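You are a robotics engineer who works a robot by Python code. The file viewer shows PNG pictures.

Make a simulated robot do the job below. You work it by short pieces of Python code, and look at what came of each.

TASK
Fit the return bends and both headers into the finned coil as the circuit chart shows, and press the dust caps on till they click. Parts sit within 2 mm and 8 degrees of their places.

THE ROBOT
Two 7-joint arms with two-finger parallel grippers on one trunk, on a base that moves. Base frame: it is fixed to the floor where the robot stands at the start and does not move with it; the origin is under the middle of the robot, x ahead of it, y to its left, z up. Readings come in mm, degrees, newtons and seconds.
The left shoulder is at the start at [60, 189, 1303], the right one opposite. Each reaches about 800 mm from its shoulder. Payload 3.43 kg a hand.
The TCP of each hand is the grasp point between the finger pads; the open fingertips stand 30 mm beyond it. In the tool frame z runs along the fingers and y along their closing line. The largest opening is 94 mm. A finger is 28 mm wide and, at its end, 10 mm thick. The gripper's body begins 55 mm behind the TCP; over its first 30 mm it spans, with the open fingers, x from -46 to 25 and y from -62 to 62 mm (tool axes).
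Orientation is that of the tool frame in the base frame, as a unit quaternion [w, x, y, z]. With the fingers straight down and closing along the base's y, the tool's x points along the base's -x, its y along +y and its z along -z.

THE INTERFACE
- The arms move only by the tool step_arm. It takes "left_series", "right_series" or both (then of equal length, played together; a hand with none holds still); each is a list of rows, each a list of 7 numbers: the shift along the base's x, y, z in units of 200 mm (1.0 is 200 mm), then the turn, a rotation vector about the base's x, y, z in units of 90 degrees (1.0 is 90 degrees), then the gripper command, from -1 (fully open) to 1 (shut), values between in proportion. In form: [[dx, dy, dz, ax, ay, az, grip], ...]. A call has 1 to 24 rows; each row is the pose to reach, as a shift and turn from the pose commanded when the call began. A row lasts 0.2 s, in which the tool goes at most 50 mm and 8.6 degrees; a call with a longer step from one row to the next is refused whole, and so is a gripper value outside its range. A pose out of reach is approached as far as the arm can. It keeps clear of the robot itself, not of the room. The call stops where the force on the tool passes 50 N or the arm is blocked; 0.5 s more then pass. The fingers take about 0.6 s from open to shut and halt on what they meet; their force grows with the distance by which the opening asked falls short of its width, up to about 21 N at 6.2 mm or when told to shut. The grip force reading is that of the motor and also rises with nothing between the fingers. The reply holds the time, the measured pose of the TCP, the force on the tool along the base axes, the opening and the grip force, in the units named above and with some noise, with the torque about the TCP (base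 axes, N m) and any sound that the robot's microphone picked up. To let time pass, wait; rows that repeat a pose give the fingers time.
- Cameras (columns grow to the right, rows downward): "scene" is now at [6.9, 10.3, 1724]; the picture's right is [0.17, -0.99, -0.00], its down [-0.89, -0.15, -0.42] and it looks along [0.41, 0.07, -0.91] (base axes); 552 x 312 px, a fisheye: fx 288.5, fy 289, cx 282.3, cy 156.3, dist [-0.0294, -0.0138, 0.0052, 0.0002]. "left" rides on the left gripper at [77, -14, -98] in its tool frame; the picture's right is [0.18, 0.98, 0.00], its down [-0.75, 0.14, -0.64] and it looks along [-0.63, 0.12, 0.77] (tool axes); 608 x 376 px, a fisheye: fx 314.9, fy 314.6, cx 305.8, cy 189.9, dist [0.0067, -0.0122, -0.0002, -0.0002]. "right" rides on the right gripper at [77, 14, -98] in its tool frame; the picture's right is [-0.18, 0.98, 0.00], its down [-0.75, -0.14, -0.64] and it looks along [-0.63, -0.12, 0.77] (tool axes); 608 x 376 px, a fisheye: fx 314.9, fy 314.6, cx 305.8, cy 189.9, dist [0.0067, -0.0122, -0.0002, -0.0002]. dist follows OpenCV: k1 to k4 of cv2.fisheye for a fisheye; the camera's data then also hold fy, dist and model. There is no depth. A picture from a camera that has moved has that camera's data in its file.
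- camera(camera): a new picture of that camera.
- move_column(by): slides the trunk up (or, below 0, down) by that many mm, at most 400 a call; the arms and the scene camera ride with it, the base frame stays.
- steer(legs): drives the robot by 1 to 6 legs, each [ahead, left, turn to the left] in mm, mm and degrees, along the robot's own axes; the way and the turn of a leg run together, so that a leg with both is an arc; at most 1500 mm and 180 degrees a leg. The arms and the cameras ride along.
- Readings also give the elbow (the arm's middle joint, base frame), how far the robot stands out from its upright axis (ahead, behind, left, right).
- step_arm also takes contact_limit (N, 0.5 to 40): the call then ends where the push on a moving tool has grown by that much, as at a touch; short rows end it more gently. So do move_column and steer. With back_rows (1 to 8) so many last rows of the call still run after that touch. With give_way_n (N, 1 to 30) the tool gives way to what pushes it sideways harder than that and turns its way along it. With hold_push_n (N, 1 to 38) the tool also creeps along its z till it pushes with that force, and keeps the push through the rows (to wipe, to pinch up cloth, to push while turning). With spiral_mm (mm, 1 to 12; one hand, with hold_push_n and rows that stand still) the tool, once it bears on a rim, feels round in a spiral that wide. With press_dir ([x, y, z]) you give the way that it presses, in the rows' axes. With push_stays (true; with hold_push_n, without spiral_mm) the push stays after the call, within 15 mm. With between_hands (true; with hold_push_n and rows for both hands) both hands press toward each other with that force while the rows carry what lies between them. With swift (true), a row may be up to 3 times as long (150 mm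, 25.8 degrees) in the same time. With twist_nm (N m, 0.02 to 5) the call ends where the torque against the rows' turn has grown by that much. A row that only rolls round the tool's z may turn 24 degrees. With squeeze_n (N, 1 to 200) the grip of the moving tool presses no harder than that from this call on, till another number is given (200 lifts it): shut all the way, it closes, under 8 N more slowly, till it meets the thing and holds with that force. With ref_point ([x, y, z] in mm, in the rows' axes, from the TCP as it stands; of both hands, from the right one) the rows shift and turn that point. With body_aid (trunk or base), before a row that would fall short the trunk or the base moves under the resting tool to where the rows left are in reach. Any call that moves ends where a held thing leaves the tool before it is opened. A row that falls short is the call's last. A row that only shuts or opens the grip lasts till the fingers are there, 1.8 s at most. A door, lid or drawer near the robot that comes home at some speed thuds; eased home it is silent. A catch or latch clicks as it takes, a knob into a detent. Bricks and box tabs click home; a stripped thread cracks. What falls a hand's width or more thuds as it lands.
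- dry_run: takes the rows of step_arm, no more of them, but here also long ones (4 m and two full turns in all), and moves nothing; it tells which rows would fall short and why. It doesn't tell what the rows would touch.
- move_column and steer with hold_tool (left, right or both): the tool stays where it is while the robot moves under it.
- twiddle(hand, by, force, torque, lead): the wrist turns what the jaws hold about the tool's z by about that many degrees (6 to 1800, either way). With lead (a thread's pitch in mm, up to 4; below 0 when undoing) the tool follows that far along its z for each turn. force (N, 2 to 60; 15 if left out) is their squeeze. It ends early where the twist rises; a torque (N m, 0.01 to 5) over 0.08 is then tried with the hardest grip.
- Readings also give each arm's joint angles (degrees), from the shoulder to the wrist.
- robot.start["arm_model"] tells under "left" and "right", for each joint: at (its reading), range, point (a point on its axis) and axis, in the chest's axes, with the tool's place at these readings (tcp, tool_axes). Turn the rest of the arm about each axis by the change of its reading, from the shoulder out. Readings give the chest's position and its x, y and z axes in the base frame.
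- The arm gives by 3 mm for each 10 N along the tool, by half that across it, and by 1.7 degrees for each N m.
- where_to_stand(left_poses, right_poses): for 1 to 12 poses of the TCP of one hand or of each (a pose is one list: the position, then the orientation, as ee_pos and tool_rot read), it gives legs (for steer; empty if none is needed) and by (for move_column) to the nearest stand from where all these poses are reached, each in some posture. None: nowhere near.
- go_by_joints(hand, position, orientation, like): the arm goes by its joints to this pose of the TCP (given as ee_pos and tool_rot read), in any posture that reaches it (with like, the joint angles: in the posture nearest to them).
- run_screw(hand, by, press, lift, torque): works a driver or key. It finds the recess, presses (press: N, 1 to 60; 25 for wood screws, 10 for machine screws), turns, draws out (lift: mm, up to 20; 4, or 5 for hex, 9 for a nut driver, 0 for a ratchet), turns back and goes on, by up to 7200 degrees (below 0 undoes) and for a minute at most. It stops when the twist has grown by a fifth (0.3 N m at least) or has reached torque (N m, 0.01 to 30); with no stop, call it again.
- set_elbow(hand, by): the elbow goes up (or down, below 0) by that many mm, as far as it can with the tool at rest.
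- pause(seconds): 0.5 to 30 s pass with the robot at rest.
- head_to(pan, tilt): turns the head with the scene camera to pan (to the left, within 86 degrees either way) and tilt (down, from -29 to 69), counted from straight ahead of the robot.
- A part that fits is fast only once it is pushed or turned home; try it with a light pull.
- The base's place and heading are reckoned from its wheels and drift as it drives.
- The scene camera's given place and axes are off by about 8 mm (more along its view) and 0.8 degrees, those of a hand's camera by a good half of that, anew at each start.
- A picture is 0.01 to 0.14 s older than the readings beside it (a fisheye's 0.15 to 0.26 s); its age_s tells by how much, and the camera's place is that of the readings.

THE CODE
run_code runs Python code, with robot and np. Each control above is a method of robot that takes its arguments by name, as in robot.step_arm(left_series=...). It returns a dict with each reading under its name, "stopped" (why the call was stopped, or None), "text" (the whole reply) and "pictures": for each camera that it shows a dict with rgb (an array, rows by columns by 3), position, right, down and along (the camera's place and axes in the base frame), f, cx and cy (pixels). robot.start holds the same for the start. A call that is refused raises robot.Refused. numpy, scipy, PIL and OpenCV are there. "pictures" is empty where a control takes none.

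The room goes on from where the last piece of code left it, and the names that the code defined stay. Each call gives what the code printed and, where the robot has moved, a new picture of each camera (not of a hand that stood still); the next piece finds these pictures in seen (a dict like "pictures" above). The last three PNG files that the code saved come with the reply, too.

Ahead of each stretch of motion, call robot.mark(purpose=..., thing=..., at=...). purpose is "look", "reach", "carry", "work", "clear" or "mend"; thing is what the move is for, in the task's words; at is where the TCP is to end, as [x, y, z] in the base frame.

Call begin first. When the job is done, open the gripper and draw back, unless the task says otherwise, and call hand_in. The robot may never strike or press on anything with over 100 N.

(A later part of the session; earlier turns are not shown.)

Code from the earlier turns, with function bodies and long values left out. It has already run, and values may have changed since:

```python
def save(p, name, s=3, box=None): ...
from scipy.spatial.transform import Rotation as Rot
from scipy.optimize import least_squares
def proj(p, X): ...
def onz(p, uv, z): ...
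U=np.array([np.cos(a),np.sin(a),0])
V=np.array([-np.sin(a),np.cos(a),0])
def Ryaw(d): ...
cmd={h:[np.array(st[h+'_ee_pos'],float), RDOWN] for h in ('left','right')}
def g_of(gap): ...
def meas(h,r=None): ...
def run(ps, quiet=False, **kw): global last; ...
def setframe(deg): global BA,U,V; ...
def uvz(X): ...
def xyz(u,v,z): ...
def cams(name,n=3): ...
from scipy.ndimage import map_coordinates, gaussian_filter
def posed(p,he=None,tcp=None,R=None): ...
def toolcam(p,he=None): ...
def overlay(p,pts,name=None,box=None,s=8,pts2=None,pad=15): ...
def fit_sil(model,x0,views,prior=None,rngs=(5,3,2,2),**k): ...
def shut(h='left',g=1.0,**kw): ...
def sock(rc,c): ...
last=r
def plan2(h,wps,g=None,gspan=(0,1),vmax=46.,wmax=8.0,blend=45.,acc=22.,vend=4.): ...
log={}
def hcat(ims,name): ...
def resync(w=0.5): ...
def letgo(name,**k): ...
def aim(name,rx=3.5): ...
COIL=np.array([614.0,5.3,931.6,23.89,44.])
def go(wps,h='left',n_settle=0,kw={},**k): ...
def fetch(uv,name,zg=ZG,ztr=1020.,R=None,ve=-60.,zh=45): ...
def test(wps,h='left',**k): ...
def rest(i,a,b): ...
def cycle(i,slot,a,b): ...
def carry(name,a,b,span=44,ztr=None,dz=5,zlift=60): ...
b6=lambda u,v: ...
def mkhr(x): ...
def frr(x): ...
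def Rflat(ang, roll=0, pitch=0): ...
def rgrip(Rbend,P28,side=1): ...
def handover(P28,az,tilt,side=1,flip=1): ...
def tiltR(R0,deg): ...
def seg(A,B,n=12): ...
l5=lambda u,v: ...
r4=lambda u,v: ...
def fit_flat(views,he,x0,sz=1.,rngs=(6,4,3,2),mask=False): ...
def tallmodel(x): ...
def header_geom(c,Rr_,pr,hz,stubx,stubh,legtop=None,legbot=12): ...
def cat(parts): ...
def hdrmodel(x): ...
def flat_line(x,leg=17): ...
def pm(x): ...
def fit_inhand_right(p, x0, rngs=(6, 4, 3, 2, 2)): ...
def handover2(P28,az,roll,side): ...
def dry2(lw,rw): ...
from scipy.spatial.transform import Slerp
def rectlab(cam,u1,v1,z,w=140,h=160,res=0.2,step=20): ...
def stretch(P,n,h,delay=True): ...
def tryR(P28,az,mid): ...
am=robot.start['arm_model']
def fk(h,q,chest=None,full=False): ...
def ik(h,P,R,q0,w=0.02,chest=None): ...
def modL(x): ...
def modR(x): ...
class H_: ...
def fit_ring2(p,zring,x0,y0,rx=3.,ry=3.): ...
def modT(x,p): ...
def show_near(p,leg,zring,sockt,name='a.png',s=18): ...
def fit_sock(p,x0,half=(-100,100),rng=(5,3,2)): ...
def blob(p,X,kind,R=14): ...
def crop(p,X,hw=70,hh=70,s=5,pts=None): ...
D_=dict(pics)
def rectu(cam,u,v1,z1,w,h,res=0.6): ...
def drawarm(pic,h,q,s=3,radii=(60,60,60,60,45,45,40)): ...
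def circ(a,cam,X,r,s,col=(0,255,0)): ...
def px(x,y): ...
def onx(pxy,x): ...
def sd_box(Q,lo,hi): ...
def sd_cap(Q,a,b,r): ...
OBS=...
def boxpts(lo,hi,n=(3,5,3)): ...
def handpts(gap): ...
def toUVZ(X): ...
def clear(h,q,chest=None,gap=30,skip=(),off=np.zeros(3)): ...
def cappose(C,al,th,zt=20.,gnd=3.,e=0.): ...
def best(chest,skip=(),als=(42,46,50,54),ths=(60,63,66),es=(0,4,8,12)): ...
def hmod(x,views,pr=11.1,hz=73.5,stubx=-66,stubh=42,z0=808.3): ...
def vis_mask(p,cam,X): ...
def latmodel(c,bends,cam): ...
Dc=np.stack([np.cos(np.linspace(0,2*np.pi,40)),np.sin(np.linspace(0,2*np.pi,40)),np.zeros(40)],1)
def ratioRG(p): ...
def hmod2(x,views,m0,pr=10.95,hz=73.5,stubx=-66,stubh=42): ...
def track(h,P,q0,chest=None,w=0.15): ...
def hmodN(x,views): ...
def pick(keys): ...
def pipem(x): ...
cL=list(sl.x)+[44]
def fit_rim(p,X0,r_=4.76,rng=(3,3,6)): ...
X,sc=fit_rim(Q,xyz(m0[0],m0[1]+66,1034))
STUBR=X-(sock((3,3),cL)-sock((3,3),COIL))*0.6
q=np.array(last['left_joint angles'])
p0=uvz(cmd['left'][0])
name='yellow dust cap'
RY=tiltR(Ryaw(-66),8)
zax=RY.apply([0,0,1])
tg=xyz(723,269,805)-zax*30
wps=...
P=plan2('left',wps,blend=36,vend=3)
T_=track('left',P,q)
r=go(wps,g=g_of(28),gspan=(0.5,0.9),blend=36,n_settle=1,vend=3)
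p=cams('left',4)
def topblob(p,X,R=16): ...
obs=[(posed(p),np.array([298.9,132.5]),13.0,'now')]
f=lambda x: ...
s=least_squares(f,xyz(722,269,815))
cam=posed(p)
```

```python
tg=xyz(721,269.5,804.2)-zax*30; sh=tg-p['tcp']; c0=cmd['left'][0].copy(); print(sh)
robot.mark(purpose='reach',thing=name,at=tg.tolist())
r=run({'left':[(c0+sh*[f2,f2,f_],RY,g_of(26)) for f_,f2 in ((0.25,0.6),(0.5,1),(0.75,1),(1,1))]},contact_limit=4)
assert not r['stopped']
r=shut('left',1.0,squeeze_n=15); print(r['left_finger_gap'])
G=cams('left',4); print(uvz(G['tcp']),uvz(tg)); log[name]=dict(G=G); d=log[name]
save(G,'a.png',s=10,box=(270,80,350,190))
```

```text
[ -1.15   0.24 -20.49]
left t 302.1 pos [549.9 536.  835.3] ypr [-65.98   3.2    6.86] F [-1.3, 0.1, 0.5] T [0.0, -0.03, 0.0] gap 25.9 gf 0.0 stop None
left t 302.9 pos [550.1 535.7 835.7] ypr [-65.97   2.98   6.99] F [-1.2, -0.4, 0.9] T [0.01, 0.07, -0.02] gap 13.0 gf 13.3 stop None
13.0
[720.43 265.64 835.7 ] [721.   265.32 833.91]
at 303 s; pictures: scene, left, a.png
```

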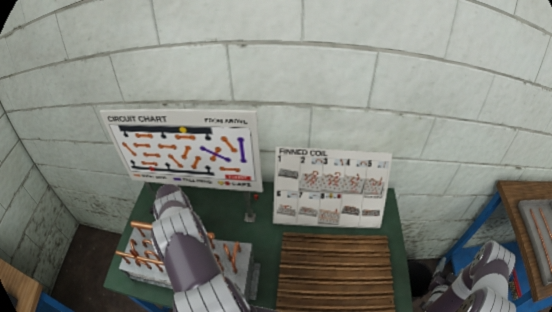

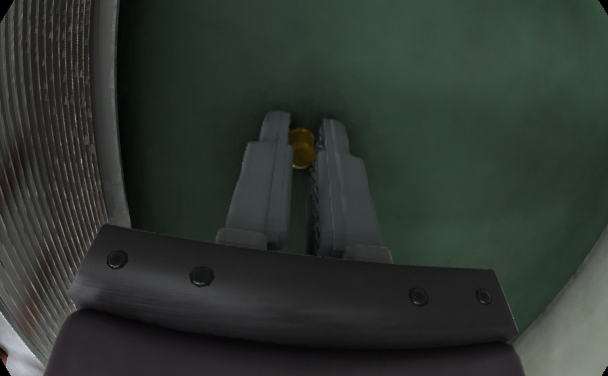

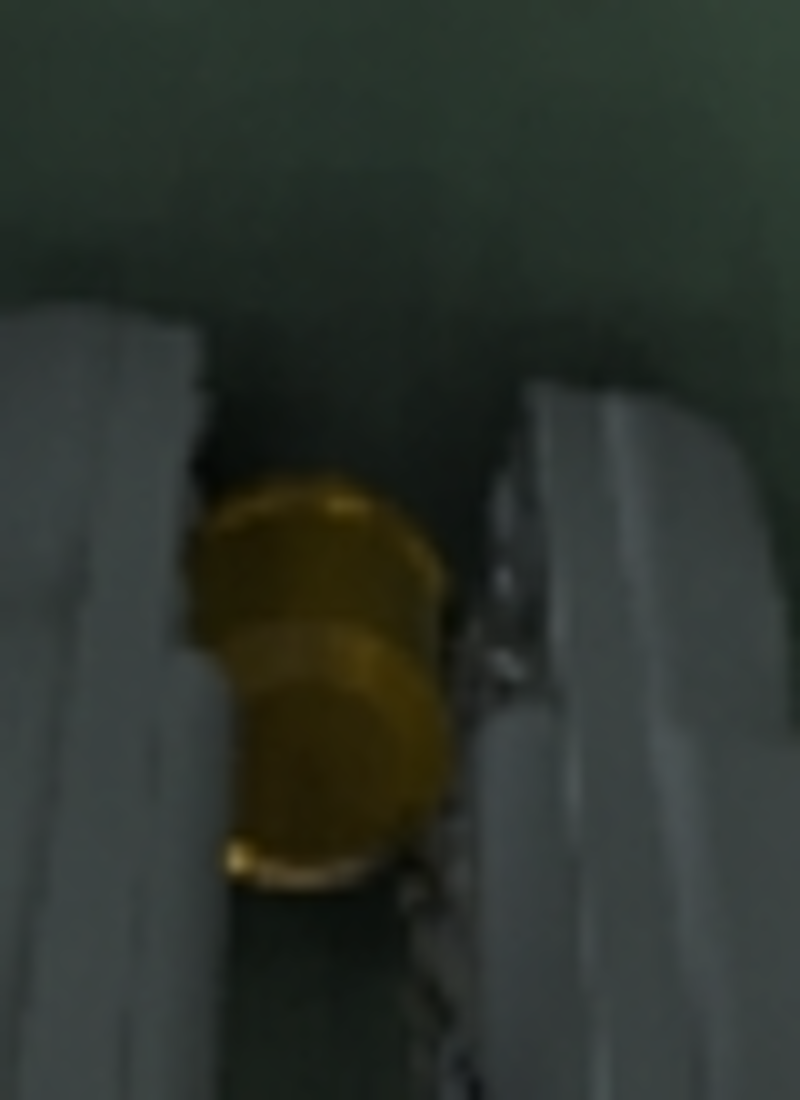

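```python
cam=posed(G); Xt=onz(cam,np.array([300.0,155.0]),816.8)[0]; print(uvz(Xt))
def capcirc(top,ax,h=17.5,r=6.4,rf=7.1):
    e1=np.cross(ax,[0.3,1,0.1]); e1/=np.linalg.norm(e1); e2=np.cross(ax,e1); C=Dc[:,:1]*e1+Dc[:,1:2]*e2
    return np.vstack([top+r*C,top-ax*(h-1.2)+rf*C])
CT=G['R'].inv().apply(Xt-G['tcp']); CA=G['R'].inv().apply([0,0,1.]); CB=CT-CA*17.5; print(CT,CB); d.update(CT=CT,CA=CA,CB=CB)
im0=overlay(G,proj(toolcam(G),capcirc(CT,CA)),s=14,pad=8)
STUBY=xyz(614.4,159.3,1037.7); tp=STUBY+[0,0,26]-RY.apply(CB); t=uvz(tp); g0=uvz(cmd['left'][0]); print(t,g0)
robot.mark(purpose='carry',thing=name,at=(tp-[0,0,38]).tolist())
cw=[(xyz(g0[0],g0[1],g0[2]+20),None,9),(xyz(715,250,1050),None,36),(xyz(t[0]+40,t[1]+25,t[2]+14),None,30),(tp,None,18)]
P=plan2('left',cw,blend=45,vend=2.5,acc=14); T_=track('left',P,np.array(last['left_joint angles']))
print([(i,list(clear('left',t_[:7],gap=13,skip=('bench',)).items())[0]) for i,t_ in enumerate(T_)][2::2])
r=go(cw,blend=45,n_settle=2,vend=2.5,acc=14); print(r['left_finger_gap'],r['left_joint angles'])
p=cams('left',4)
X,sc=fit_rim(p,STUBY,rng=(4,4,3)); print('stub',uvz(X),sc)
hcat([im0,overlay(p,proj(toolcam(p),capcirc(CT,CA)),pts2=proj(posed(p),X+4.36*Dc),s=14,pad=12),overlay(p,np.array([[0,0]]),box=(180,0,460,260),s=3)],'a.png')
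```

```text
[720.52 267.5  816.8 ]
[-0.66  0.05 18.98] [-2.97  0.01 36.33]
[ 614.39  157.19 1100.09] [722.05 265.52 836.22]
[(2, ('coil', (33.0, 'hand'))), (4, ('coil', (36.0, 'hand'))), (6, ('chart', (54.7, 'hand'))), (8, ('thick', (67.0, 'hand'))), (10, ('stubY', (53.6, 'hand'))), (12, ('stubY', (36.5, 'hand'))), (14, ('stubY', (28.2, 'hand')))]
left t 306.7 pos [ 498.1  394.  1099.8] ypr [-65.97   2.98   6.99] F [0.7, -0.2, -0.1] T [0.0, 0.01, -0.05] gap 13.0 gf 13.4 stop None
   rows 18 cmd-meas [-0.76 -0.51  0.29]
13.0 [54.1, 7.5, 55.8, 82.6, -12.6, 30.9, -109.4]
stub [ 615.15  154.97 1026.05] 44.94901775229181
at 307 s; pictures: scene, left, a.png
```

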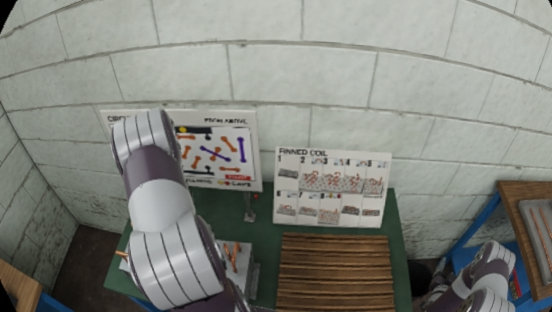

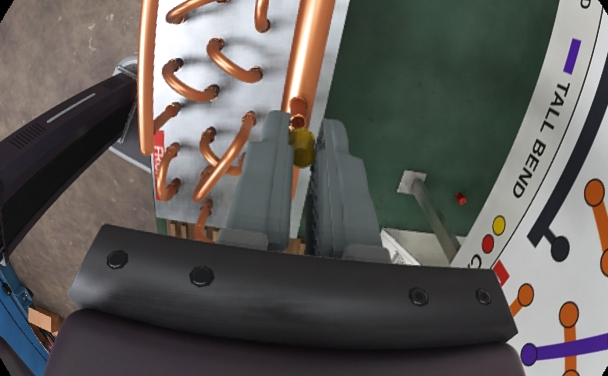

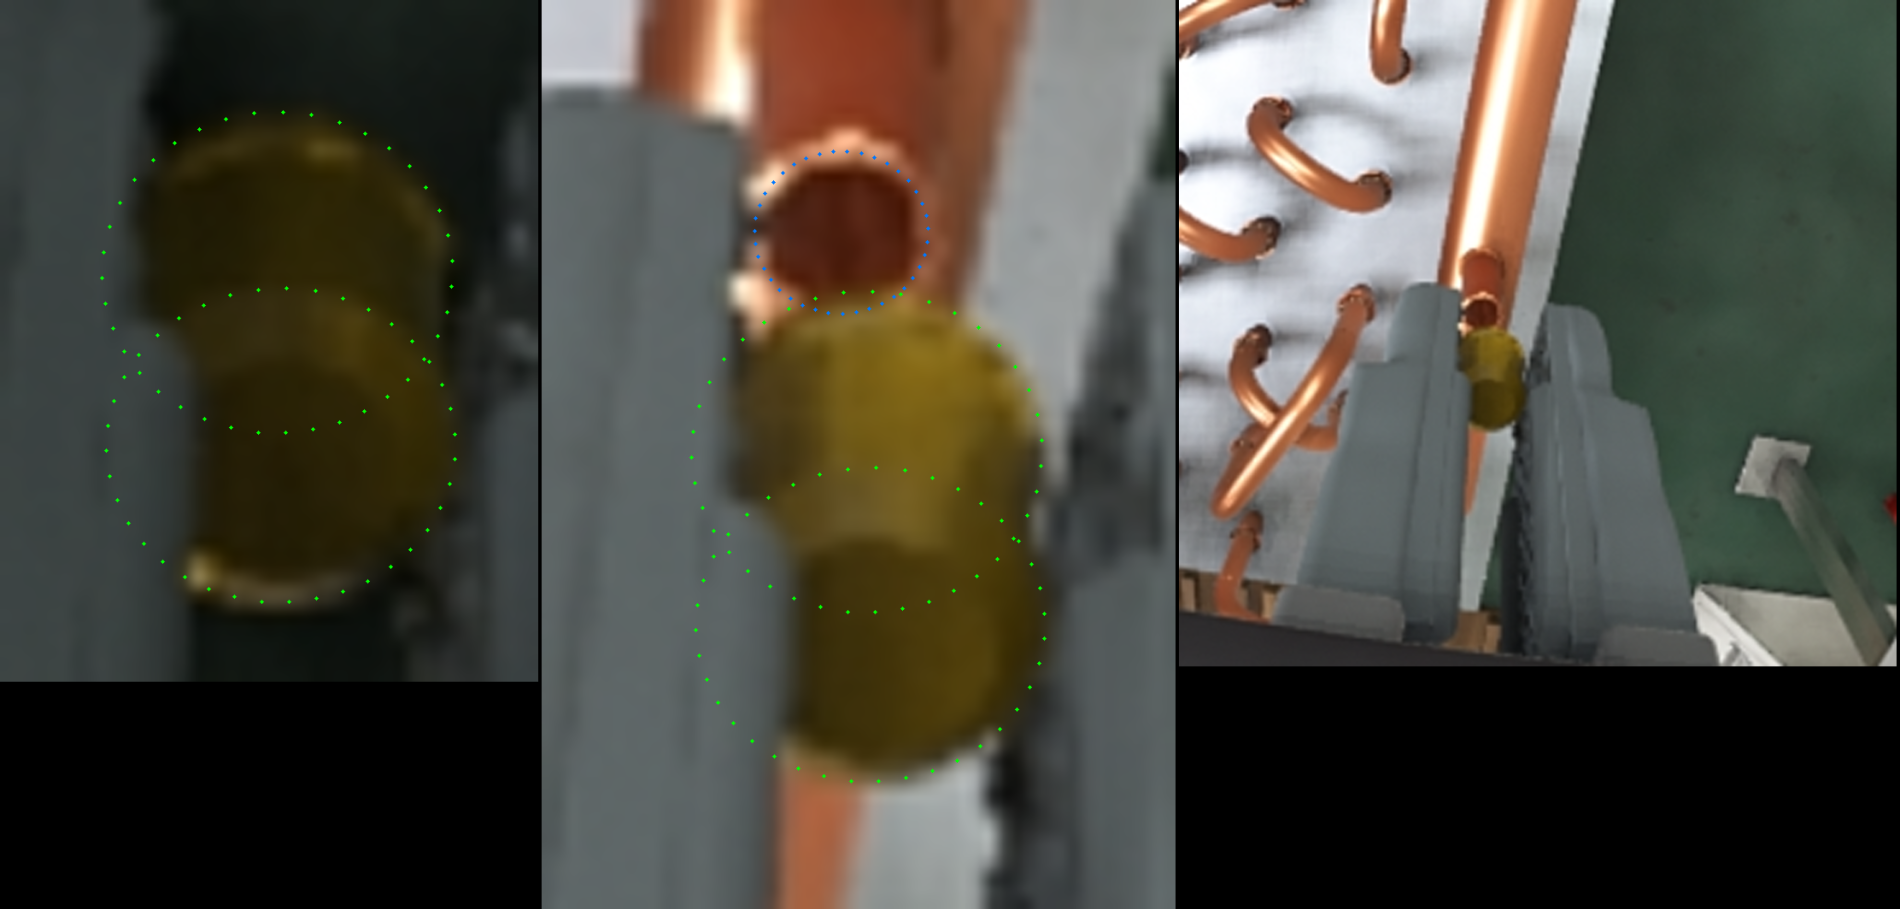

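```python
cam=posed(p); cpx=proj(cam,np.array([X]))[0]+np.array([-2,3])/12.6
vb=pick([((1,3),(1,4)),((3,4),(2,3)),((2,4),(1,5)),((3,5),(2,5)),((3,7),(3,8))])
sl=fit_sil(lambda x:latmodel(list(x)+[44],vb,cam),np.array(COIL[:4]),[p],prior=lambda x:(x-np.array(COIL[:4]))/[3,3,1.2,0.4],rngs=(6,4,3,2),minstep=10); print(sl.x,sl.rms,sl.n,sl.sd)
cL=list(sl.x)+[44]; m0=uvz(0.5*(sock((0,4),cL)+sock((0,5),cL))); print('under stub',m0)
for z in (1034,1036,1038,1040): print(z,uvz(onz(cam,cpx,z)[0]))
# cap: fit top centre and flange by silhouette
cT=toolcam(p); A=p['rgb'].astype(float); Yl=gaussian_filter(np.clip(100*np.log((A[...,1]+6)/(A[...,2]+6)),20,90),0.3)
def capscore(x):
    top=CT+np.array([x[0],x[1],0]); ax=Rot.from_euler('y',x[2],degrees=True).apply(CA); e1=np.cross([0,1,0],ax); e1/=-np.linalg.norm(e1)*np.sign(e1[0])*-1; e2=np.array([0,1.,0])
    a1=np.radians(np.linspace(-40,80,20))[:,None]; a2=np.radians(np.linspace(90,190,20))[:,None]; s_=0
    for C,a_,r_ in ((top-ax*17.0,a1,x[3]),(top,a2,6.4)):
        D=np.cos(a_)*e1+np.sin(a_)*e2; f=lambda rr:map_coordinates(Yl,proj(cT,C+rr*D)[:,::-1].T,order=1)
        s_+=np.mean(f(r_-0.45)-f(r_+0.45))
    return -s_+0.3*x[2]**2+8*(x[3]-7)**2
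from scipy.optimize import minimize
s=minimize(capscore,[0,0,0,7.],method='Nelder-Mead',options=dict(initial_simplex=np.array([0,0,0,7.])+np.vstack([np.zeros(4),np.diag([.4,.4,1.5,.3])]))); print(s.x,s.fun)
ax=Rot.from_euler('y',s.x[2],degrees=True).apply(CA); CB2=CT+[s.x[0],s.x[1],0]-ax*17.5; print('cap mouth',uvz(p['tcp']+p['R'].apply(CB2)))
overlay(p,proj(cT,capcirc(CT+[s.x[0],s.x[1],0],ax,rf=s.x[3],h=18.2)),'a.png',pts2=proj(cam,onz(cam,cpx,1037.7)[0]+4.76*Dc),s=14,pad=14);
```

```text
[613.55   5.74 931.72  23.74] 0.34077684924584395 122 [0.39 0.17 0.33 0.11]
under stub [614.24 159.74 931.72]
1034 [ 614.59  157.59 1034.  ]
1036 [ 614.46  158.29 1036.  ]
1038 [ 614.33  158.99 1038.  ]
1040 [ 614.21  159.69 1040.  ]
[ 0.62 -0.13 -1.09  6.62] -87.1194884737356
cap mouth [ 615.25  159.48 1063.48]
at 307 s; pictures: a.png
```

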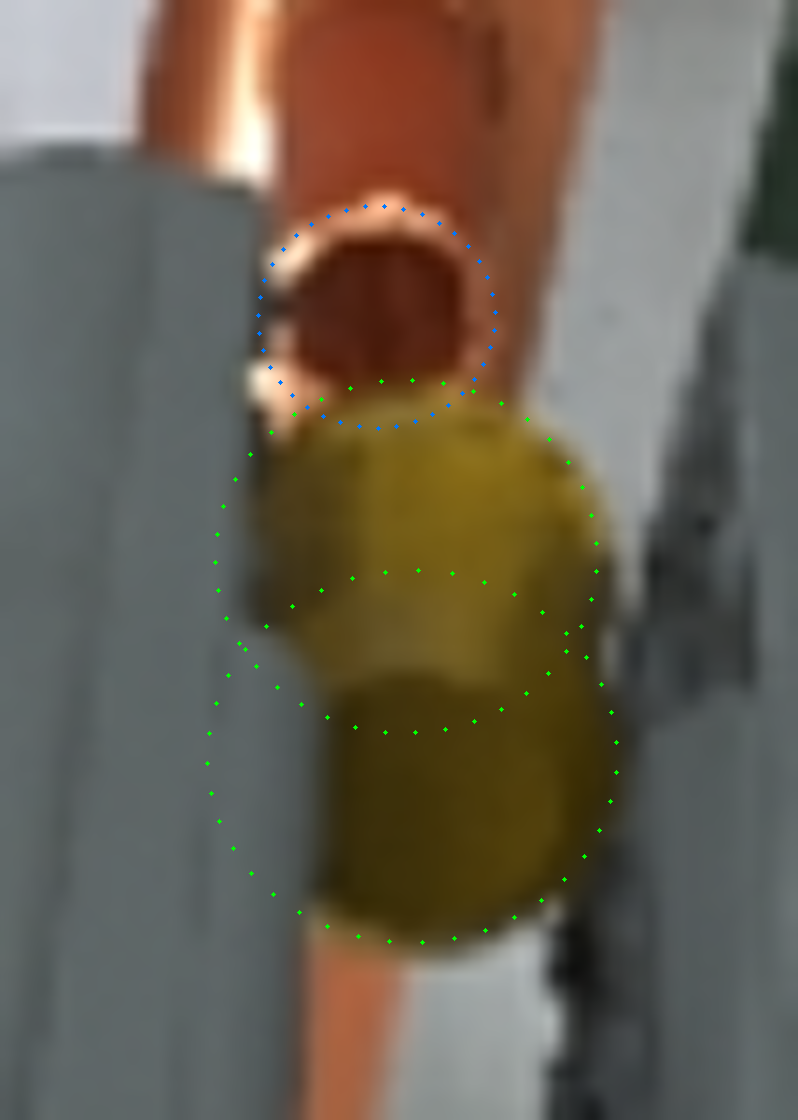

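```python
c0=cmd['left'][0].copy(); R_=cmd['left'][1]; sh=-U*1.0+V*0.0; gap0=1063.5-1038.3
robot.mark(purpose='work',thing=name,at=(c0+sh-[0,0,gap0+13]).tolist())
r=run({'left':[(c0+sh+[0,0,dz],R_,1.0) for dz in (-5,-10,-15,-20,-23,-26,-29,-32,-35,-38,-41,-44)]},contact_limit=5)
print('mouth below stub top',p['tcp'][2]-meas('left')[0][2]-gap0,[l for l in r['text'].split('\n') if 'heard' in l])
if r['stopped']: cmd['left'][0][:2]=(c0+sh)[:2]
Q=cams('left',4)
overlay(Q,proj(cT,capcirc(CT,CA)),'a.png',box=(272,100,332,180),s=13);
```

```text
left t 309.6 pos [ 495.4  392.8 1061.3] ypr [-65.97   2.98   6.99] F [0.3, 1.6, -1.5] T [0.05, -0.06, -0.01] gap 13.0 gf 13.5 stop stopped in row 12 (left hand): the force on the tool changed by as much as was asked; the commanded pose now lies on the row's line, as far along as the tool got
mouth below stub top 13.299999999999955 ['heard: snap']
at 310 s; pictures: scene, left, a.png
```

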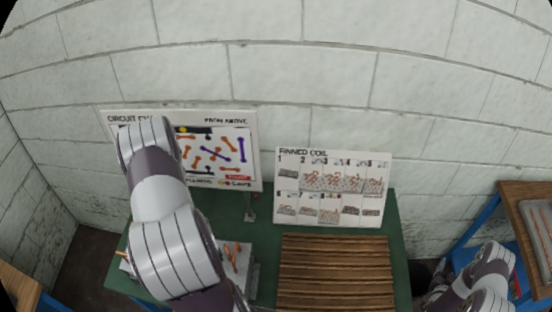

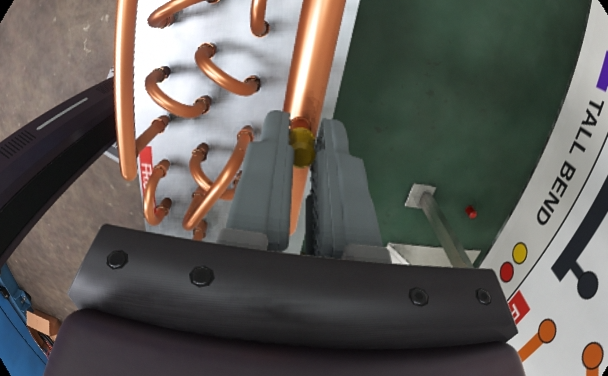

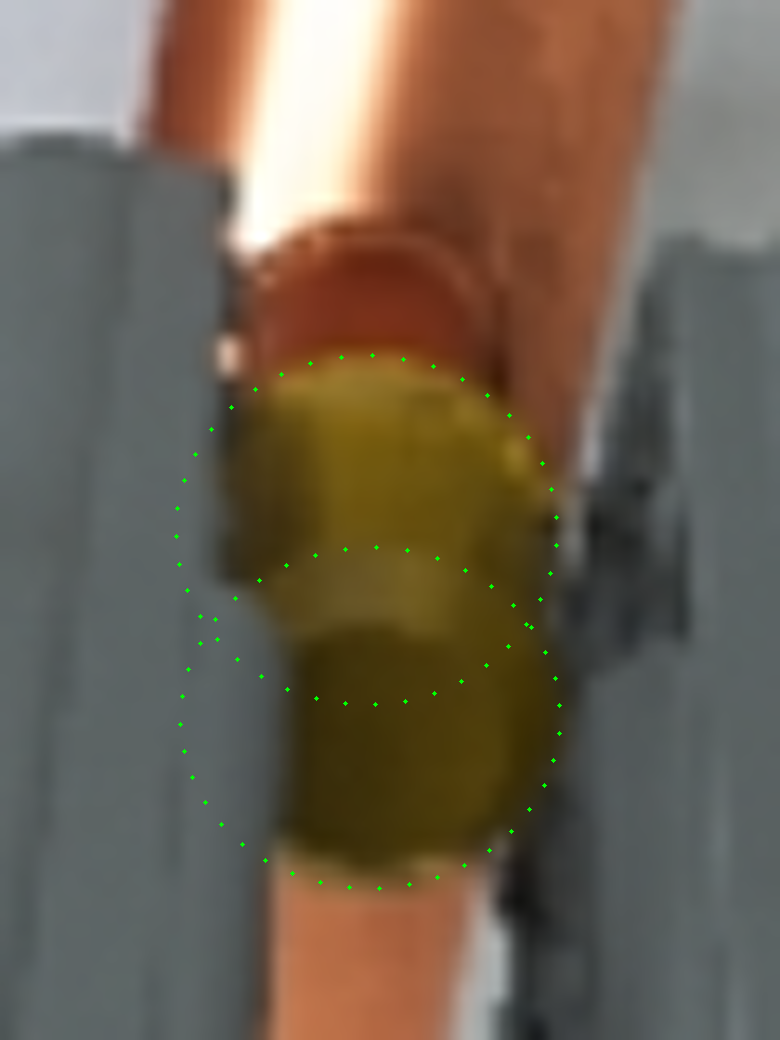

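```python
print(r['text'][:600])
c0=cmd['left'][0].copy(); z0=meas('left')[0][2]
robot.mark(purpose='work',thing=name,at=(c0-[0,0,1]).tolist())
r=run({'left':[(c0+[0,0,dz],R_,1.0) for dz in (-1.5,-3,-4.2,-4.2,-4.2)]},squeeze_n=200)
print('moved',z0-meas('left')[0][2],r['left_mean force'],[l for l in r['text'].split('\n') if 'heard' in l])
Q2=cams('left',4)
hcat([overlay(q_,proj(cT,capcirc(CT,CA)),box=(272,100,332,180),s=11) for q_ in (Q,Q2)],'a.png')
```

```text
t: 309.6
left_ee_pos: [495.4, 392.8, 1061.3]
left_tool_rot: [-0.055, 0.542, 0.838, 0.037]
left_ft_force: [0.3, 1.6, -1.5]
left_ft_torque: [0.05, -0.06, -0.01]
left_finger_gap: 13.0
left_grasp_force: 13.5
left_joint angles: [54.3, 12.0, 58.3, 80.7, -14.8, 25.7, -107.2]
left_elbow: [411.1, 235.3, 1485.3]
right_ee_pos: [763.1, -410.4, 948.7]
right_tool_rot: [0.599, 0.088, 0.794, -0.064]
right_ft_force: [-0.7, 0.8, -0.3]
right_ft_torque: [0.0, 0.02, -0.01]
right_finger_gap: 69.4
right_grasp_force: 0.0
right_joint angles: [14.2, 83.0, 13.5, 97.6, -1.5, -88.2, -0.1]
right_elbow: [598.7, -376.2, 1276
left t 310.7 pos [ 496.6  393.6 1060.7] ypr [-65.97   2.92   7.09] F [0.6, 0.7, 7.0] T [0.07, -0.02, 0.03] gap 13.0 gf 13.6 stop None
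moved 0.599999999999909 [-0.16, 0.5, 6.86] []
at 311 s; pictures: scene, a.png
```

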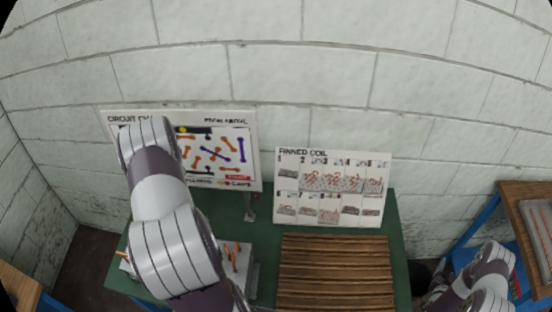

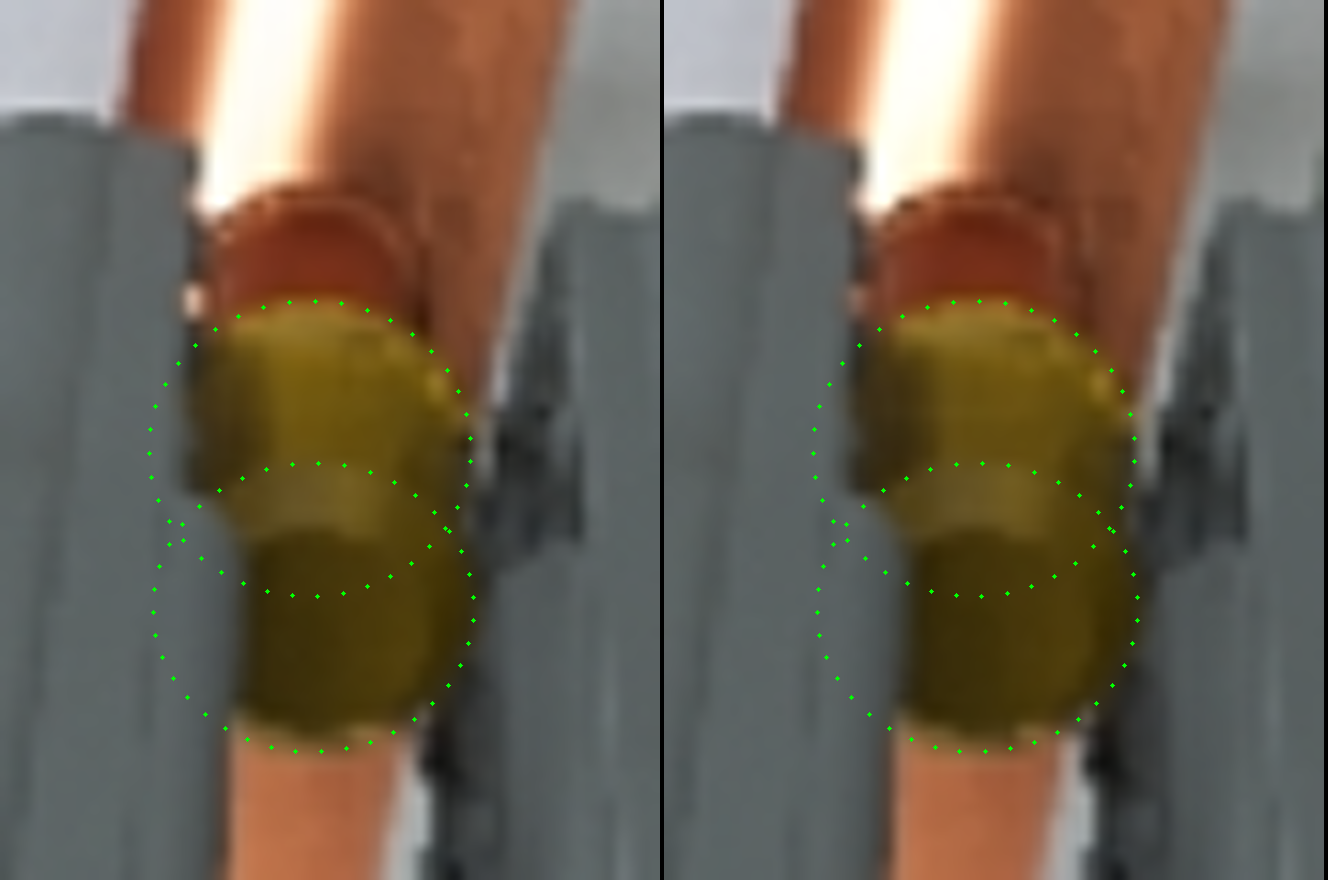

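```python
c0=cmd['left'][0].copy()
robot.mark(purpose='clear',thing=name,at=(c0+[0,0,45]).tolist())
r=run({'left':[(c0+[0,0,3.0],R_,1.0),(c0+[0,0,3.0],R_,g_of(30))]}); resync()
Q=cams('left',4); d['Q']=Q; print(uvz(Q['tcp']),uvz(cmd['left'][0]),r['left_joint angles'],r['right_joint angles'],r['chest position'],[l for l in r['text'].split('\n') if 'heard' in l])
overlay(Q,proj(cT,capcirc(CT,CA)),'a.png',box=(252,80,352,190),s=9);
```

```text
left t 311.4 pos [ 496.   391.  1061.7] ypr [-65.88   3.09   7.06] F [-0.8, 0.0, 0.0] T [0.01, -0.02, 0.02] gap 29.9 gf 0.1 stop None
[ 612.15  155.45 1061.7 ] [ 612.77  156.32 1061.7 ] [54.1, 12.0, 58.4, 80.7, -15.2, 25.7, -106.5] [14.2, 83.0, 13.5, 97.6, -1.5, -88.2, -0.1] [239.5, -110.6, 1308.5] []
at 311 s; pictures: scene, left, a.png
```

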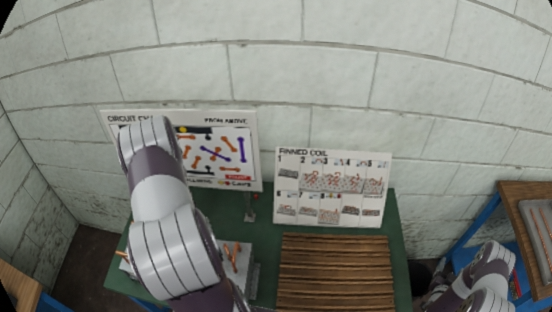

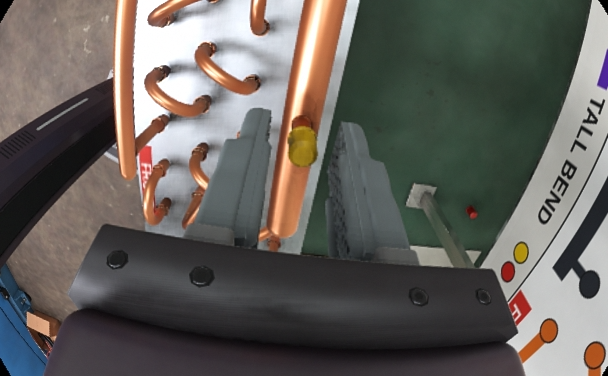

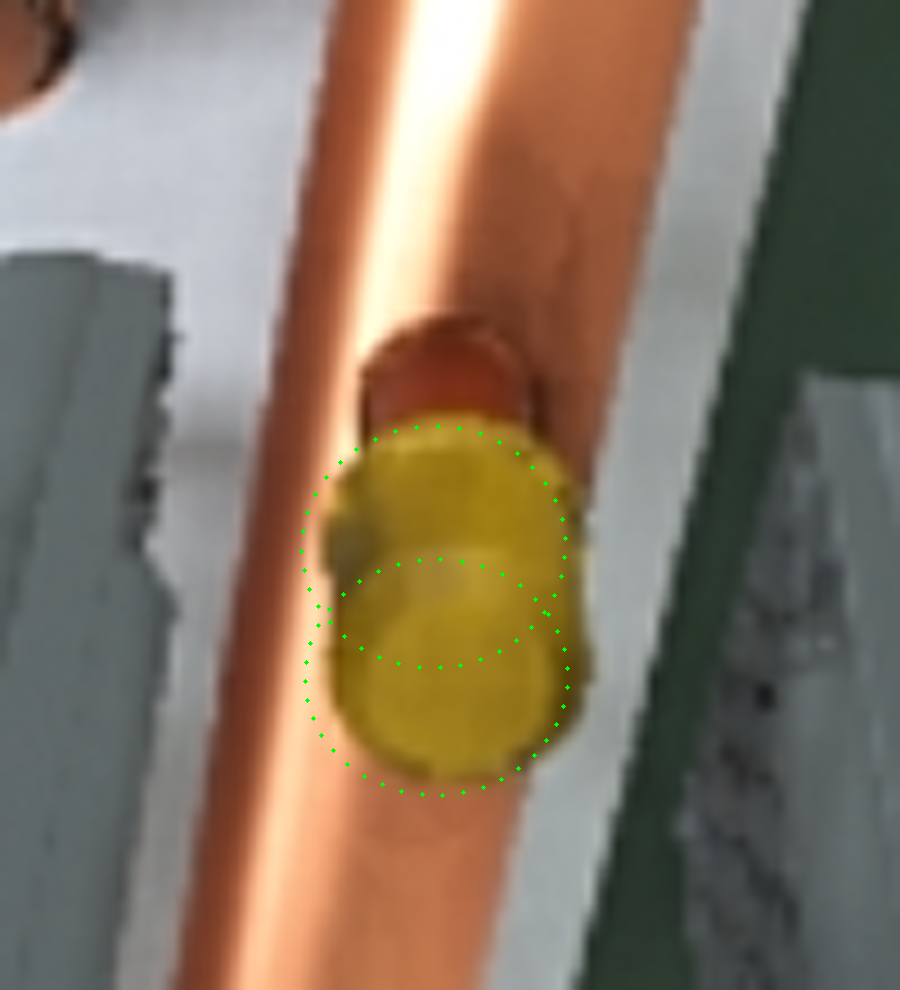

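```python
OBS['stubY']=lambda Q:sd_cap(Q,(614,159,997),(614,159,1037),7.5)
OBS['bench']=lambda Q:Q[:,2]-799+1e3*((Q[:,0]<400)|(Q[:,1]<-625))
C_=np.array(last['chest position'])
def ikj3(P,R,q0,chest,j3=0.,w3=0.3):
    lo,hi=np.array(am['left']['range']).T
    def f(q):
        p_,R_=fk('left',q,chest); return np.concatenate([p_-P,np.degrees((R_*R.inv()).as_rotvec())*3,0.005*(q-q0),[w3*0.1*(q[2]-j3)]])
    s=least_squares(f,np.clip(q0,lo+1.1,hi-1.1),bounds=(lo+1,hi-1)); return s.x,np.linalg.norm(s.fun[:6])
def cappose(C,al,th,zt=16.,gnd=3.,e=0.,back=0.,up=0.):
    R_=tiltR(Ryaw(BA-al),-th); zc=799+gnd+14*np.sin(np.radians(th))+30*np.cos(np.radians(th)); zax=R_.apply([0,0,1]); hz=zax*[1,1,0]/np.linalg.norm(zax[:2])
    return xyz(C[0],C[1],zc+up)-hz*(zt+back)+R_.apply([0,e,0]),R_
RC=(918,1.5); out=[]
for dz in (-180,-205,-230):
  for al in (42,44,46,48,50):
    for th in (61,63,65):
      for e_ in (6,10,14):
        T_,R_=cappose(RC,al,th,e=e_); ch=C_+[0,0,dz]
        q,e=ikj3(T_,R_,np.array([46,85,0,55,-92,-58,47.]),ch)
        if e>0.5: continue
        c=clear('left',q,ch,gap=24+2*e_,skip=('bench','foot'))
        sc=min((v[0]*(2.0 if v[1]=='hand' else 1)) for v in c.values()); out.append((round(sc,1),dz,al,th,e_,q.round(0),list(c.items())[:4]))
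out.sort(key=lambda o:-o[0])
for e_ in (6,10,14):
    for o in [x for x in out if x[4]==e_][:3]: print(o)
```

```text
(15.7, -230, 50, 65, 6, array([ 47.,  83.,  -0.,  53., -97., -61.,  49.]), [('post', (9.6, 'hand')), ('thick', (15.7, 'fore1')), ('chart', (17.7, 'fore2')), ('stubY', (21.0, 'fore1'))])
(15.1, -205, 50, 65, 6, array([ 47.,  87.,  -0.,  49., -97., -61.,  50.]), [('post', (9.6, 'hand')), ('thick', (15.1, 'fore1')), ('chart', (17.8, 'fore2')), ('stubY', (20.8, 'fore1'))])
(14.4, -180, 48, 65, 6, array([ 47.,  91.,  -0.,  47., -94., -59.,  48.]), [('post', (7.2, 'hand')), ('thick', (17.9, 'fore1')), ('chart', (21.4, 'wrist')), ('stubY', (22.8, 'fore1'))])
(17.8, -230, 48, 65, 10, array([ 47.,  82.,  -0.,  55., -95., -59.,  49.]), [('post', (11.2, 'hand')), ('thick', (17.8, 'fore1')), ('chart', (19.2, 'fore2')), ('stubY', (22.0, 'fore1'))])
(17.5, -205, 48, 65, 10, array([ 47.,  87.,  -0.,  50., -95., -59.,  49.]), [('post', (11.2, 'hand')), ('thick', (17.5, 'fore1')), ('chart', (19.2, 'fore2')), ('stubY', (21.9, 'fore1'))])
(17.2, -180, 46, 65, 10, array([ 47.,  90.,  -0.,  49., -92., -58.,  47.]), [('post', (8.6, 'hand')), ('thick', (20.2, 'fore1')), ('chart', (22.5, 'wrist')), ('stubY', (24.2, 'fore1'))])
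(20.4, -180, 44, 65, 14, array([ 47.,  89.,  -0.,  50., -90., -56.,  46.]), [('post', (10.2, 'hand')), ('thick', (22.5, 'fore1')), ('chart', (23.7, 'wrist')), ('stubY', (25.6, 'fore1'))])
(20.4, -205, 44, 65, 14, array([ 47.,  84.,   0.,  56., -90., -56.,  45.]), [('post', (10.2, 'hand')), ('chart', (23.7, 'wrist')), ('thick', (24.0, 'fore1')), ('stubY', (26.2, 'fore1'))])
(20.4, -230, 44, 65, 14, array([ 47.,  80.,   0.,  60., -90., -56.,  45.]), [('post', (10.2, 'hand')), ('thick', (23.3, 'fore1')), ('chart', (23.7, 'wrist')), ('stubY', (25.9, 'fore1'))])
at 311 s; pictures: none, as the robot has not moved
```

```python
DZ=-195.; CH=C_+[0,0,DZ]; AL,TH_,E_=45.,63.5,13.; GAP=24+2*E_
TGr,RGr=cappose(RC,AL,TH_,e=E_); qG,_=ikj3(TGr,RGr,np.array([46,85,0,55,-92,-58,47.]),CH); print(qG.round(1),uvz(TGr))
def poseS(x): return xyz(*x[:3]),tiltR(Ryaw(BA-x[3]),-x[4])
def minclear(q,ch,gap=GAP,skip=('bench','foot','post')):
    c=clear('left',q,ch,gap=gap,skip=skip); k=next(iter(c)); return c[k][0],k,c[k][1]
def pathclear(poses,n=6):
    q=qG.copy(); res=[]
    for (Pa,Ra),(Pb,Rb2) in zip(poses[:-1],poses[1:]):
        sl_=Slerp([0,1],Rot.concatenate([Ra,Rb2]))
        for f_ in np.arange(1,n+1)/n:
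            q,e=ikj3(Pa+(Pb-Pa)*f_,sl_(f_),q,CH); res.append((minclear(q,CH),q,e))
    return res
W2=cappose(RC,AL,TH_,e=E_,back=45,up=4)
for S in [(770,100,870,50,45),(760,90,880,55,45),(750,70,880,60,50),(760,110,900,45,35),(750,60,860,65,58),(745,100,890,55,40)]:
    for W1 in [cappose(RC,AL,58,e=E_,back=105,up=8),cappose(RC,AL+4,56,e=E_,back=115,up=10)]:
        res=pathclear([(TGr,RGr),W2,W1,poseS(S)],n=4); qS=res[-1][1]
        desc=min(minclear(qS,CH+[0,0,h_]) for h_ in np.linspace(0,-DZ,8))
        print(S,uvz(W1[0]).round(0),'path',min(r_[0] for r_ in res),'descent',desc,qS.round(0),round(max(r_[2] for r_ in res),1))
```

```text
[ 46.4  86.   -0.   53.  -92.4 -55.8  47. ] [915.88  22.01 827.92]
(770, 100, 870, 50, 45) [842.  96. 838.] path (-4.7, 'coil', 'hand') descent (-4.7, 'coil', 'hand') [  59.   61.    0.   90. -112.  -49.   39.] 0.0
(770, 100, 870, 50, 45) [842. 109. 840.] path (-4.7, 'coil', 'hand') descent (-4.7, 'coil', 'hand') [  59.   61.    0.   90. -112.  -49.   39.] 0.0
(760, 90, 880, 55, 45) [842.  96. 838.] path (-5.6, 'coil', 'hand') descent (-5.6, 'coil', 'hand') [  58.   60.    0.   91. -116.  -52.   38.] 0.0
(760, 90, 880, 55, 45) [842. 109. 840.] path (-5.6, 'coil', 'hand') descent (-5.6, 'coil', 'hand') [  58.   60.    0.   91. -116.  -52.   38.] 0.0
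(750, 70, 880, 60, 50) [842.  96. 838.] path (-6.1, 'coil', 'hand') descent (-6.1, 'coil', 'hand') [  58.   61.    0.   92. -114.  -57.   32.] 0.0
(750, 70, 880, 60, 50) [842. 109. 840.] path (-6.1, 'coil', 'hand') descent (-6.1, 'coil', 'hand') [  58.   61.    0.   92. -114.  -57.   32.] 0.0
(760, 110, 900, 45, 35) [842.  96. 838.] path (-18.7, 'coil', 'hand') descent (-18.7, 'coil', 'hand') [  57.   52.   -0.   96. -120.  -41.   52.] 0.0
(760, 110, 900, 45, 35) [842. 109. 840.] path (-18.7, 'coil', 'hand') descent (-18.7, 'coil', 'hand') [  57.   52.    0.   96. -120.  -41.   52.] 0.0
(750, 60, 860, 65, 58) [842.  96. 838.] path (-11.5, 'coil', 'wrist') descent (-11.5, 'coil', 'wrist') [  59.   69.    0.   85. -114.  -66.   28.] 0.0
(750, 60, 860, 65, 58) [842. 109. 840.] path (-11.5, 'coil', 'wrist') descent (-11.5, 'coil', 'wrist') [  59.   69.    0.   85. -114.  -66.   28.] 0.0
(745, 100, 890, 55, 40) [842.  96. 838.] path (-19.3, 'coil', 'hand') descent (-19.3, 'coil', 'hand') [  59.   56.    0.   94. -121.  -48.   42.] 0.0
(745, 100, 890, 55, 40) [842. 109. 840.] path (-19.3, 'coil', 'hand') descent (-19.3, 'coil', 'hand') [  59.   56.    0.   94. -121.  -48.   42.] 0.0
at 311 s; pictures: none, as the robot has not moved
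```

```python
import time
HP={}
_handpts=handpts
def handpts(gap):
    k=round(gap)
    if k not in HP: HP[k]=_handpts(k)
    return HP[k]
def evalS(x):
    q,e=ikj3(*poseS(x),np.array([57,62,0,88,-110,-52,35.]),CH)
    return min(minclear(q,CH+[0,0,h_])[0] for h_ in np.linspace(0,-DZ,5))-e*5,q
t0=time.time(); rng_=np.random.default_rng(0); res=[]
for u_ in (765,780):
  for v_ in (60,110):
    for z_ in (880,920):
      for al in (55,70,85):
        for th in (35,50):
            sc,q=evalS((u_,v_,z_,al,th)); res.append((round(sc,1),u_,v_,z_,al,th,q.round(0)))
res.sort(key=lambda o:-o[0]); print(time.time()-t0)
for o in res[:14]: print(o)
```

```text
5.407349348068237
(np.float64(10.3), 765, 60, 880, 70, 35, array([  51.,   59.,   -0.,   86., -133.,  -51.,   47.]))
(np.float64(10.3), 765, 60, 920, 70, 35, array([  51.,   54.,   -0.,   87., -136.,  -54.,   51.]))
(np.float64(10.3), 765, 110, 880, 70, 35, array([  56.,   62.,   -0.,   77., -138.,  -57.,   49.]))
(np.float64(10.3), 765, 110, 920, 70, 35, array([  56.,   57.,   -0.,   79., -140.,  -60.,   52.]))
(np.float64(9.2), 765, 60, 880, 70, 50, array([  56.,   65.,   -0.,   81., -123.,  -64.,   37.]))
(np.float64(9.2), 765, 60, 920, 70, 50, array([  56.,   59.,   -0.,   84., -125.,  -65.,   40.]))
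(np.float64(9.2), 765, 110, 880, 70, 50, array([  61.,   69.,   -0.,   71., -129.,  -70.,   41.]))
(np.float64(9.2), 765, 110, 920, 70, 50, array([  61.,   63.,   -0.,   74., -129.,  -72.,   44.]))
(np.float64(8.9), 765, 60, 880, 85, 50, array([  54.,   71.,   -0.,   67., -135.,  -76.,   39.]))
(np.float64(8.9), 765, 60, 920, 85, 50, array([  54.,   65.,   -0.,   69., -135.,  -78.,   41.]))
(np.float64(8.9), 765, 110, 880, 85, 50, array([  59.,   76.,   -1.,   54., -138.,  -84.,   42.]))
(np.float64(8.9), 765, 110, 920, 85, 50, array([  59.,   71.,   -1.,   57., -138.,  -85.,   44.]))
(np.float64(7.6), 765, 60, 880, 85, 35, array([  50.,   63.,   -0.,   75., -143.,  -62.,   45.]))
(np.float64(7.6), 765, 60, 920, 85, 35, array([  50.,   58.,   -0.,   77., -144.,  -65.,   47.]))
at 311 s; pictures: none, as the robot has not moved
```

```python
OBS['coil']=lambda Q:np.minimum(sd_box(Q,(450,-30,790),(645,412,916)),sd_box(Q,(492,-3,900),(622,388,968)))
OBS['tlegs']=lambda Q:sd_box(Q,(608,87,930),(620,363,997))
res=[]
for u_ in (715,730,745):
  for v_ in (20,70):
    for z_ in (860,900):
      for al in (55,70,85):
        for th in (25,40,55):
            sc,q=evalS((u_,v_,z_,al,th)); res.append((round(sc,1),u_,v_,z_,al,th,q.round(0)))
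res.sort(key=lambda o:-o[0])
for o in res[:20]: print(o)
```

```text
(np.float64(41.6), 730, 20, 900, 85, 25, array([  44.,   50.,   -0.,   96., -146.,  -47.,   48.]))
(np.float64(41.6), 730, 70, 900, 85, 25, array([  50.,   53.,   -0.,   90., -150.,  -51.,   47.]))
(np.float64(34.8), 730, 20, 900, 85, 40, array([  50.,   56.,   -0.,   91., -136.,  -59.,   37.]))
(np.float64(34.8), 730, 70, 900, 85, 40, array([  55.,   59.,   -0.,   83., -140.,  -65.,   38.]))
(np.float64(34.0), 730, 20, 860, 85, 25, array([  44.,   56.,   -0.,   94., -143.,  -43.,   45.]))
(np.float64(34.0), 730, 70, 860, 85, 25, array([  50.,   58.,   -0.,   88., -148.,  -48.,   44.]))
(np.float64(32.9), 730, 20, 860, 85, 40, array([  50.,   62.,   -0.,   89., -134.,  -57.,   34.]))
(np.float64(32.9), 730, 70, 860, 85, 40, array([  55.,   64.,   -0.,   81., -139.,  -62.,   36.]))
(np.float64(32.6), 730, 70, 900, 85, 55, array([  59.,   67.,   -0.,   75., -134.,  -79.,   34.]))
(np.float64(31.2), 730, 20, 900, 85, 55, array([  54.,   63.,   -0.,   84., -129.,  -73.,   31.]))
(np.float64(29.5), 745, 20, 900, 70, 25, array([  44.,   49.,   -0.,   98., -139.,  -40.,   57.]))
(np.float64(29.5), 745, 70, 900, 70, 25, array([  50.,   52.,   -0.,   92., -144.,  -45.,   56.]))
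(np.float64(29.4), 745, 20, 900, 85, 55, array([  53.,   65.,   -0.,   80., -129.,  -74.,   34.]))
(np.float64(29.4), 745, 70, 900, 85, 55, array([  58.,   69.,   -0.,   70., -133.,  -80.,   36.]))
(np.float64(28.1), 745, 20, 860, 85, 40, array([  49.,   63.,   -0.,   84., -135.,  -58.,   37.]))
(np.float64(28.1), 745, 20, 900, 85, 40, array([  49.,   58.,   -0.,   86., -136.,  -61.,   40.]))
(np.float64(28.1), 745, 70, 860, 85, 40, array([  54.,   66.,   -0.,   76., -140.,  -64.,   38.]))
(np.float64(28.1), 745, 70, 900, 85, 40, array([  54.,   61.,   -0.,   78., -141.,  -66.,   40.]))
(np.float64(27.2), 715, 20, 900, 85, 25, array([  45.,   49.,   -0.,  100., -145.,  -45.,   46.]))
(np.float64(27.2), 715, 70, 900, 85, 25, array([  51.,   51.,   -0.,   94., -149.,  -49.,   45.]))
at 311 s; pictures: none, as the robot has not moved
```

```python
SH=uvz(fk('left',qG,CH,full=True)[2][1]); print(SH)
RB=Rot.from_euler('z',-BA,degrees=True)
def Rm(al,th): return (RB*tiltR(Ryaw(BA-al),-th)).as_matrix()
def fastclear(T_,M,sh,gap=GAP,skip=('bench','foot','post'),detail=False):
    W=T_-205*M[:,2]; d_=W-sh; D=np.linalg.norm(d_); e=d_/D; ax=np.cross([0,0,1],e); ax/=np.linalg.norm(ax); n=np.cross(e,ax)
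    if D>588: return -(D-588)-5 if not detail else {'reach':D}
    a=(319.4**2-272.7**2+D*D)/(2*D); E=sh+a*e+np.sqrt(max(319.4**2-a*a,0))*n
    f=(W-E)/272.7; nf=np.cross(f,ax); J5=E+90.3*f+23.4*nf; J3=(sh+E)/2+17*np.cross((E-sh)/319.4,ax)
    S=np.vstack([np.linspace(J3,E,5),np.linspace(E-18*ax,E+18*ax,3),np.linspace(E,J5,5),np.linspace(J5,W,12),[W],np.linspace(W,T_-140*M[:,2],4),T_+handpts(gap)@M.T])
    Rr=np.zeros(len(S)); Rr[:30]=[48]*5+[53]*3+[45]*5+[41]*12+[46]+[39]*4
    o={k:float((f_(S)-Rr).min()) for k,f_ in OBS.items() if k not in skip and k not in ('wall','post2')}
    return dict(sorted(((k,round(v,1)) for k,v in o.items()),key=lambda kv:kv[1])) if detail else min(o.values())
xG=np.r_[uvz(TGr),AL,TH_]; print(fastclear(xG[:3],Rm(*xG[3:]),SH,detail=True))
x2=np.r_[uvz(W2[0]),AL,TH_]; print(fastclear(x2[:3],Rm(*x2[3:]),SH,detail=True))
def spline(X,n):
    from scipy.interpolate import make_interp_spline
    t=np.r_[0,np.cumsum(np.linalg.norm(np.diff(X*[1,1,1,3,3],axis=0),axis=1))]; return make_interp_spline(t/t[-1],X,k=2)(np.linspace(0,1,n)),t[-1]
def cost(z,show=False):
    X=np.vstack([x2,z.reshape(-1,5)]); Pp,L=spline(X,16)
    c=[min(fastclear(x[:3],Rm(*x[3:]),SH),OBS['post'](x[:3]+handpts(GAP)@Rm(*x[3:]).T).min()*2.5,OBS['bench'](x[:3]+handpts(GAP)@Rm(*x[3:]).T).min()*4) for x in Pp[1:]]
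    c+=[fastclear(X[-1,:3]+[0,0,h_],Rm(*X[-1,3:]),SH+[0,0,h_])*0.85 for h_ in np.linspace(0,-DZ,6)[1:]]
    c=np.array(c)
    if show: print(np.c_[Pp[1:],c[:15]].round(0),c[15:].round(0))
    return 4*np.log(np.exp(-c/4).sum())+0.02*L
def search(z0,it=900,seed=0):
    rg=np.random.default_rng(seed); z=z0.copy(); b=cost(z); sg=np.tile([8,10,8,4,3.],len(z)//5); s_=1.
    for i in range(it):
        m=rg.random(len(z))<0.35; z2=z+m*sg*s_*rg.standard_normal(len(z)); c=cost(z2)
        if c<b: z,b=z2,c; s_=min(s_*1.3,2)
        else: s_=max(s_*0.97,0.15)
    return z,b
t0=time.time(); print(cost(np.array([820,100,845,55,52,735,70,900,80,28.])),time.time()-t0)
zA,bA=search(np.array([820,100,845,55,52,735,70,900,80,28.]),it=1200); print(bA,zA.round(0),time.time()-t0); cost(zA,True)
```

```text
[ 303.36  -48.47 1113.73]
{'chart': 17.2, 'thick': 26.6, 'stubY': 28.3, 'tlegs': 35.3, 'card': 52.9, 'coil': 56.8, 'tall': 61.7, 'thin': 81.6, 'stubR': 190.4}
{'stubY': 8.7, 'thick': 25.2, 'tlegs': 31.6, 'chart': 35.3, 'coil': 45.6, 'tall': 69.2, 'card': 84.7, 'thin': 88.4, 'stubR': 172.3}
53.93841380941513 0.07636427879333496
-4.0708374898165385 [809.  81. 848.  44.  31. 722. -22. 839. 115.  11.] 51.88889741897583
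[[867.  63. 836.  43.  56.  17.]
 [851.  71. 840.  42.  48.  22.]
 [835.  76. 843.  41.  42.  20.]
 [821.  80. 846.  42.  36.  21.]
 [808.  81. 848.  44.  31.  22.]
 [795.  80. 850.  46.  26.  23.]
 [783.  77. 851.  50.  22.  23.]
 [772.  72. 851.  55.  18.  24.]
 [762.  65. 851.  61.  15.  25.]
 [753.  55. 850.  67.  13.  28.]
 [745.  44. 849.  75.  11.  34.]
 [738.  31. 847.  83.  10.  38.]
 [732.  15. 845.  93.  10.  38.]
 [726.  -2. 842. 104.  10.  33.]
 [722. -22. 839. 115.  11.  29.]] [28. 28. 28. 28. 28.]
at 311 s; pictures: none, as the robot has not moved
```

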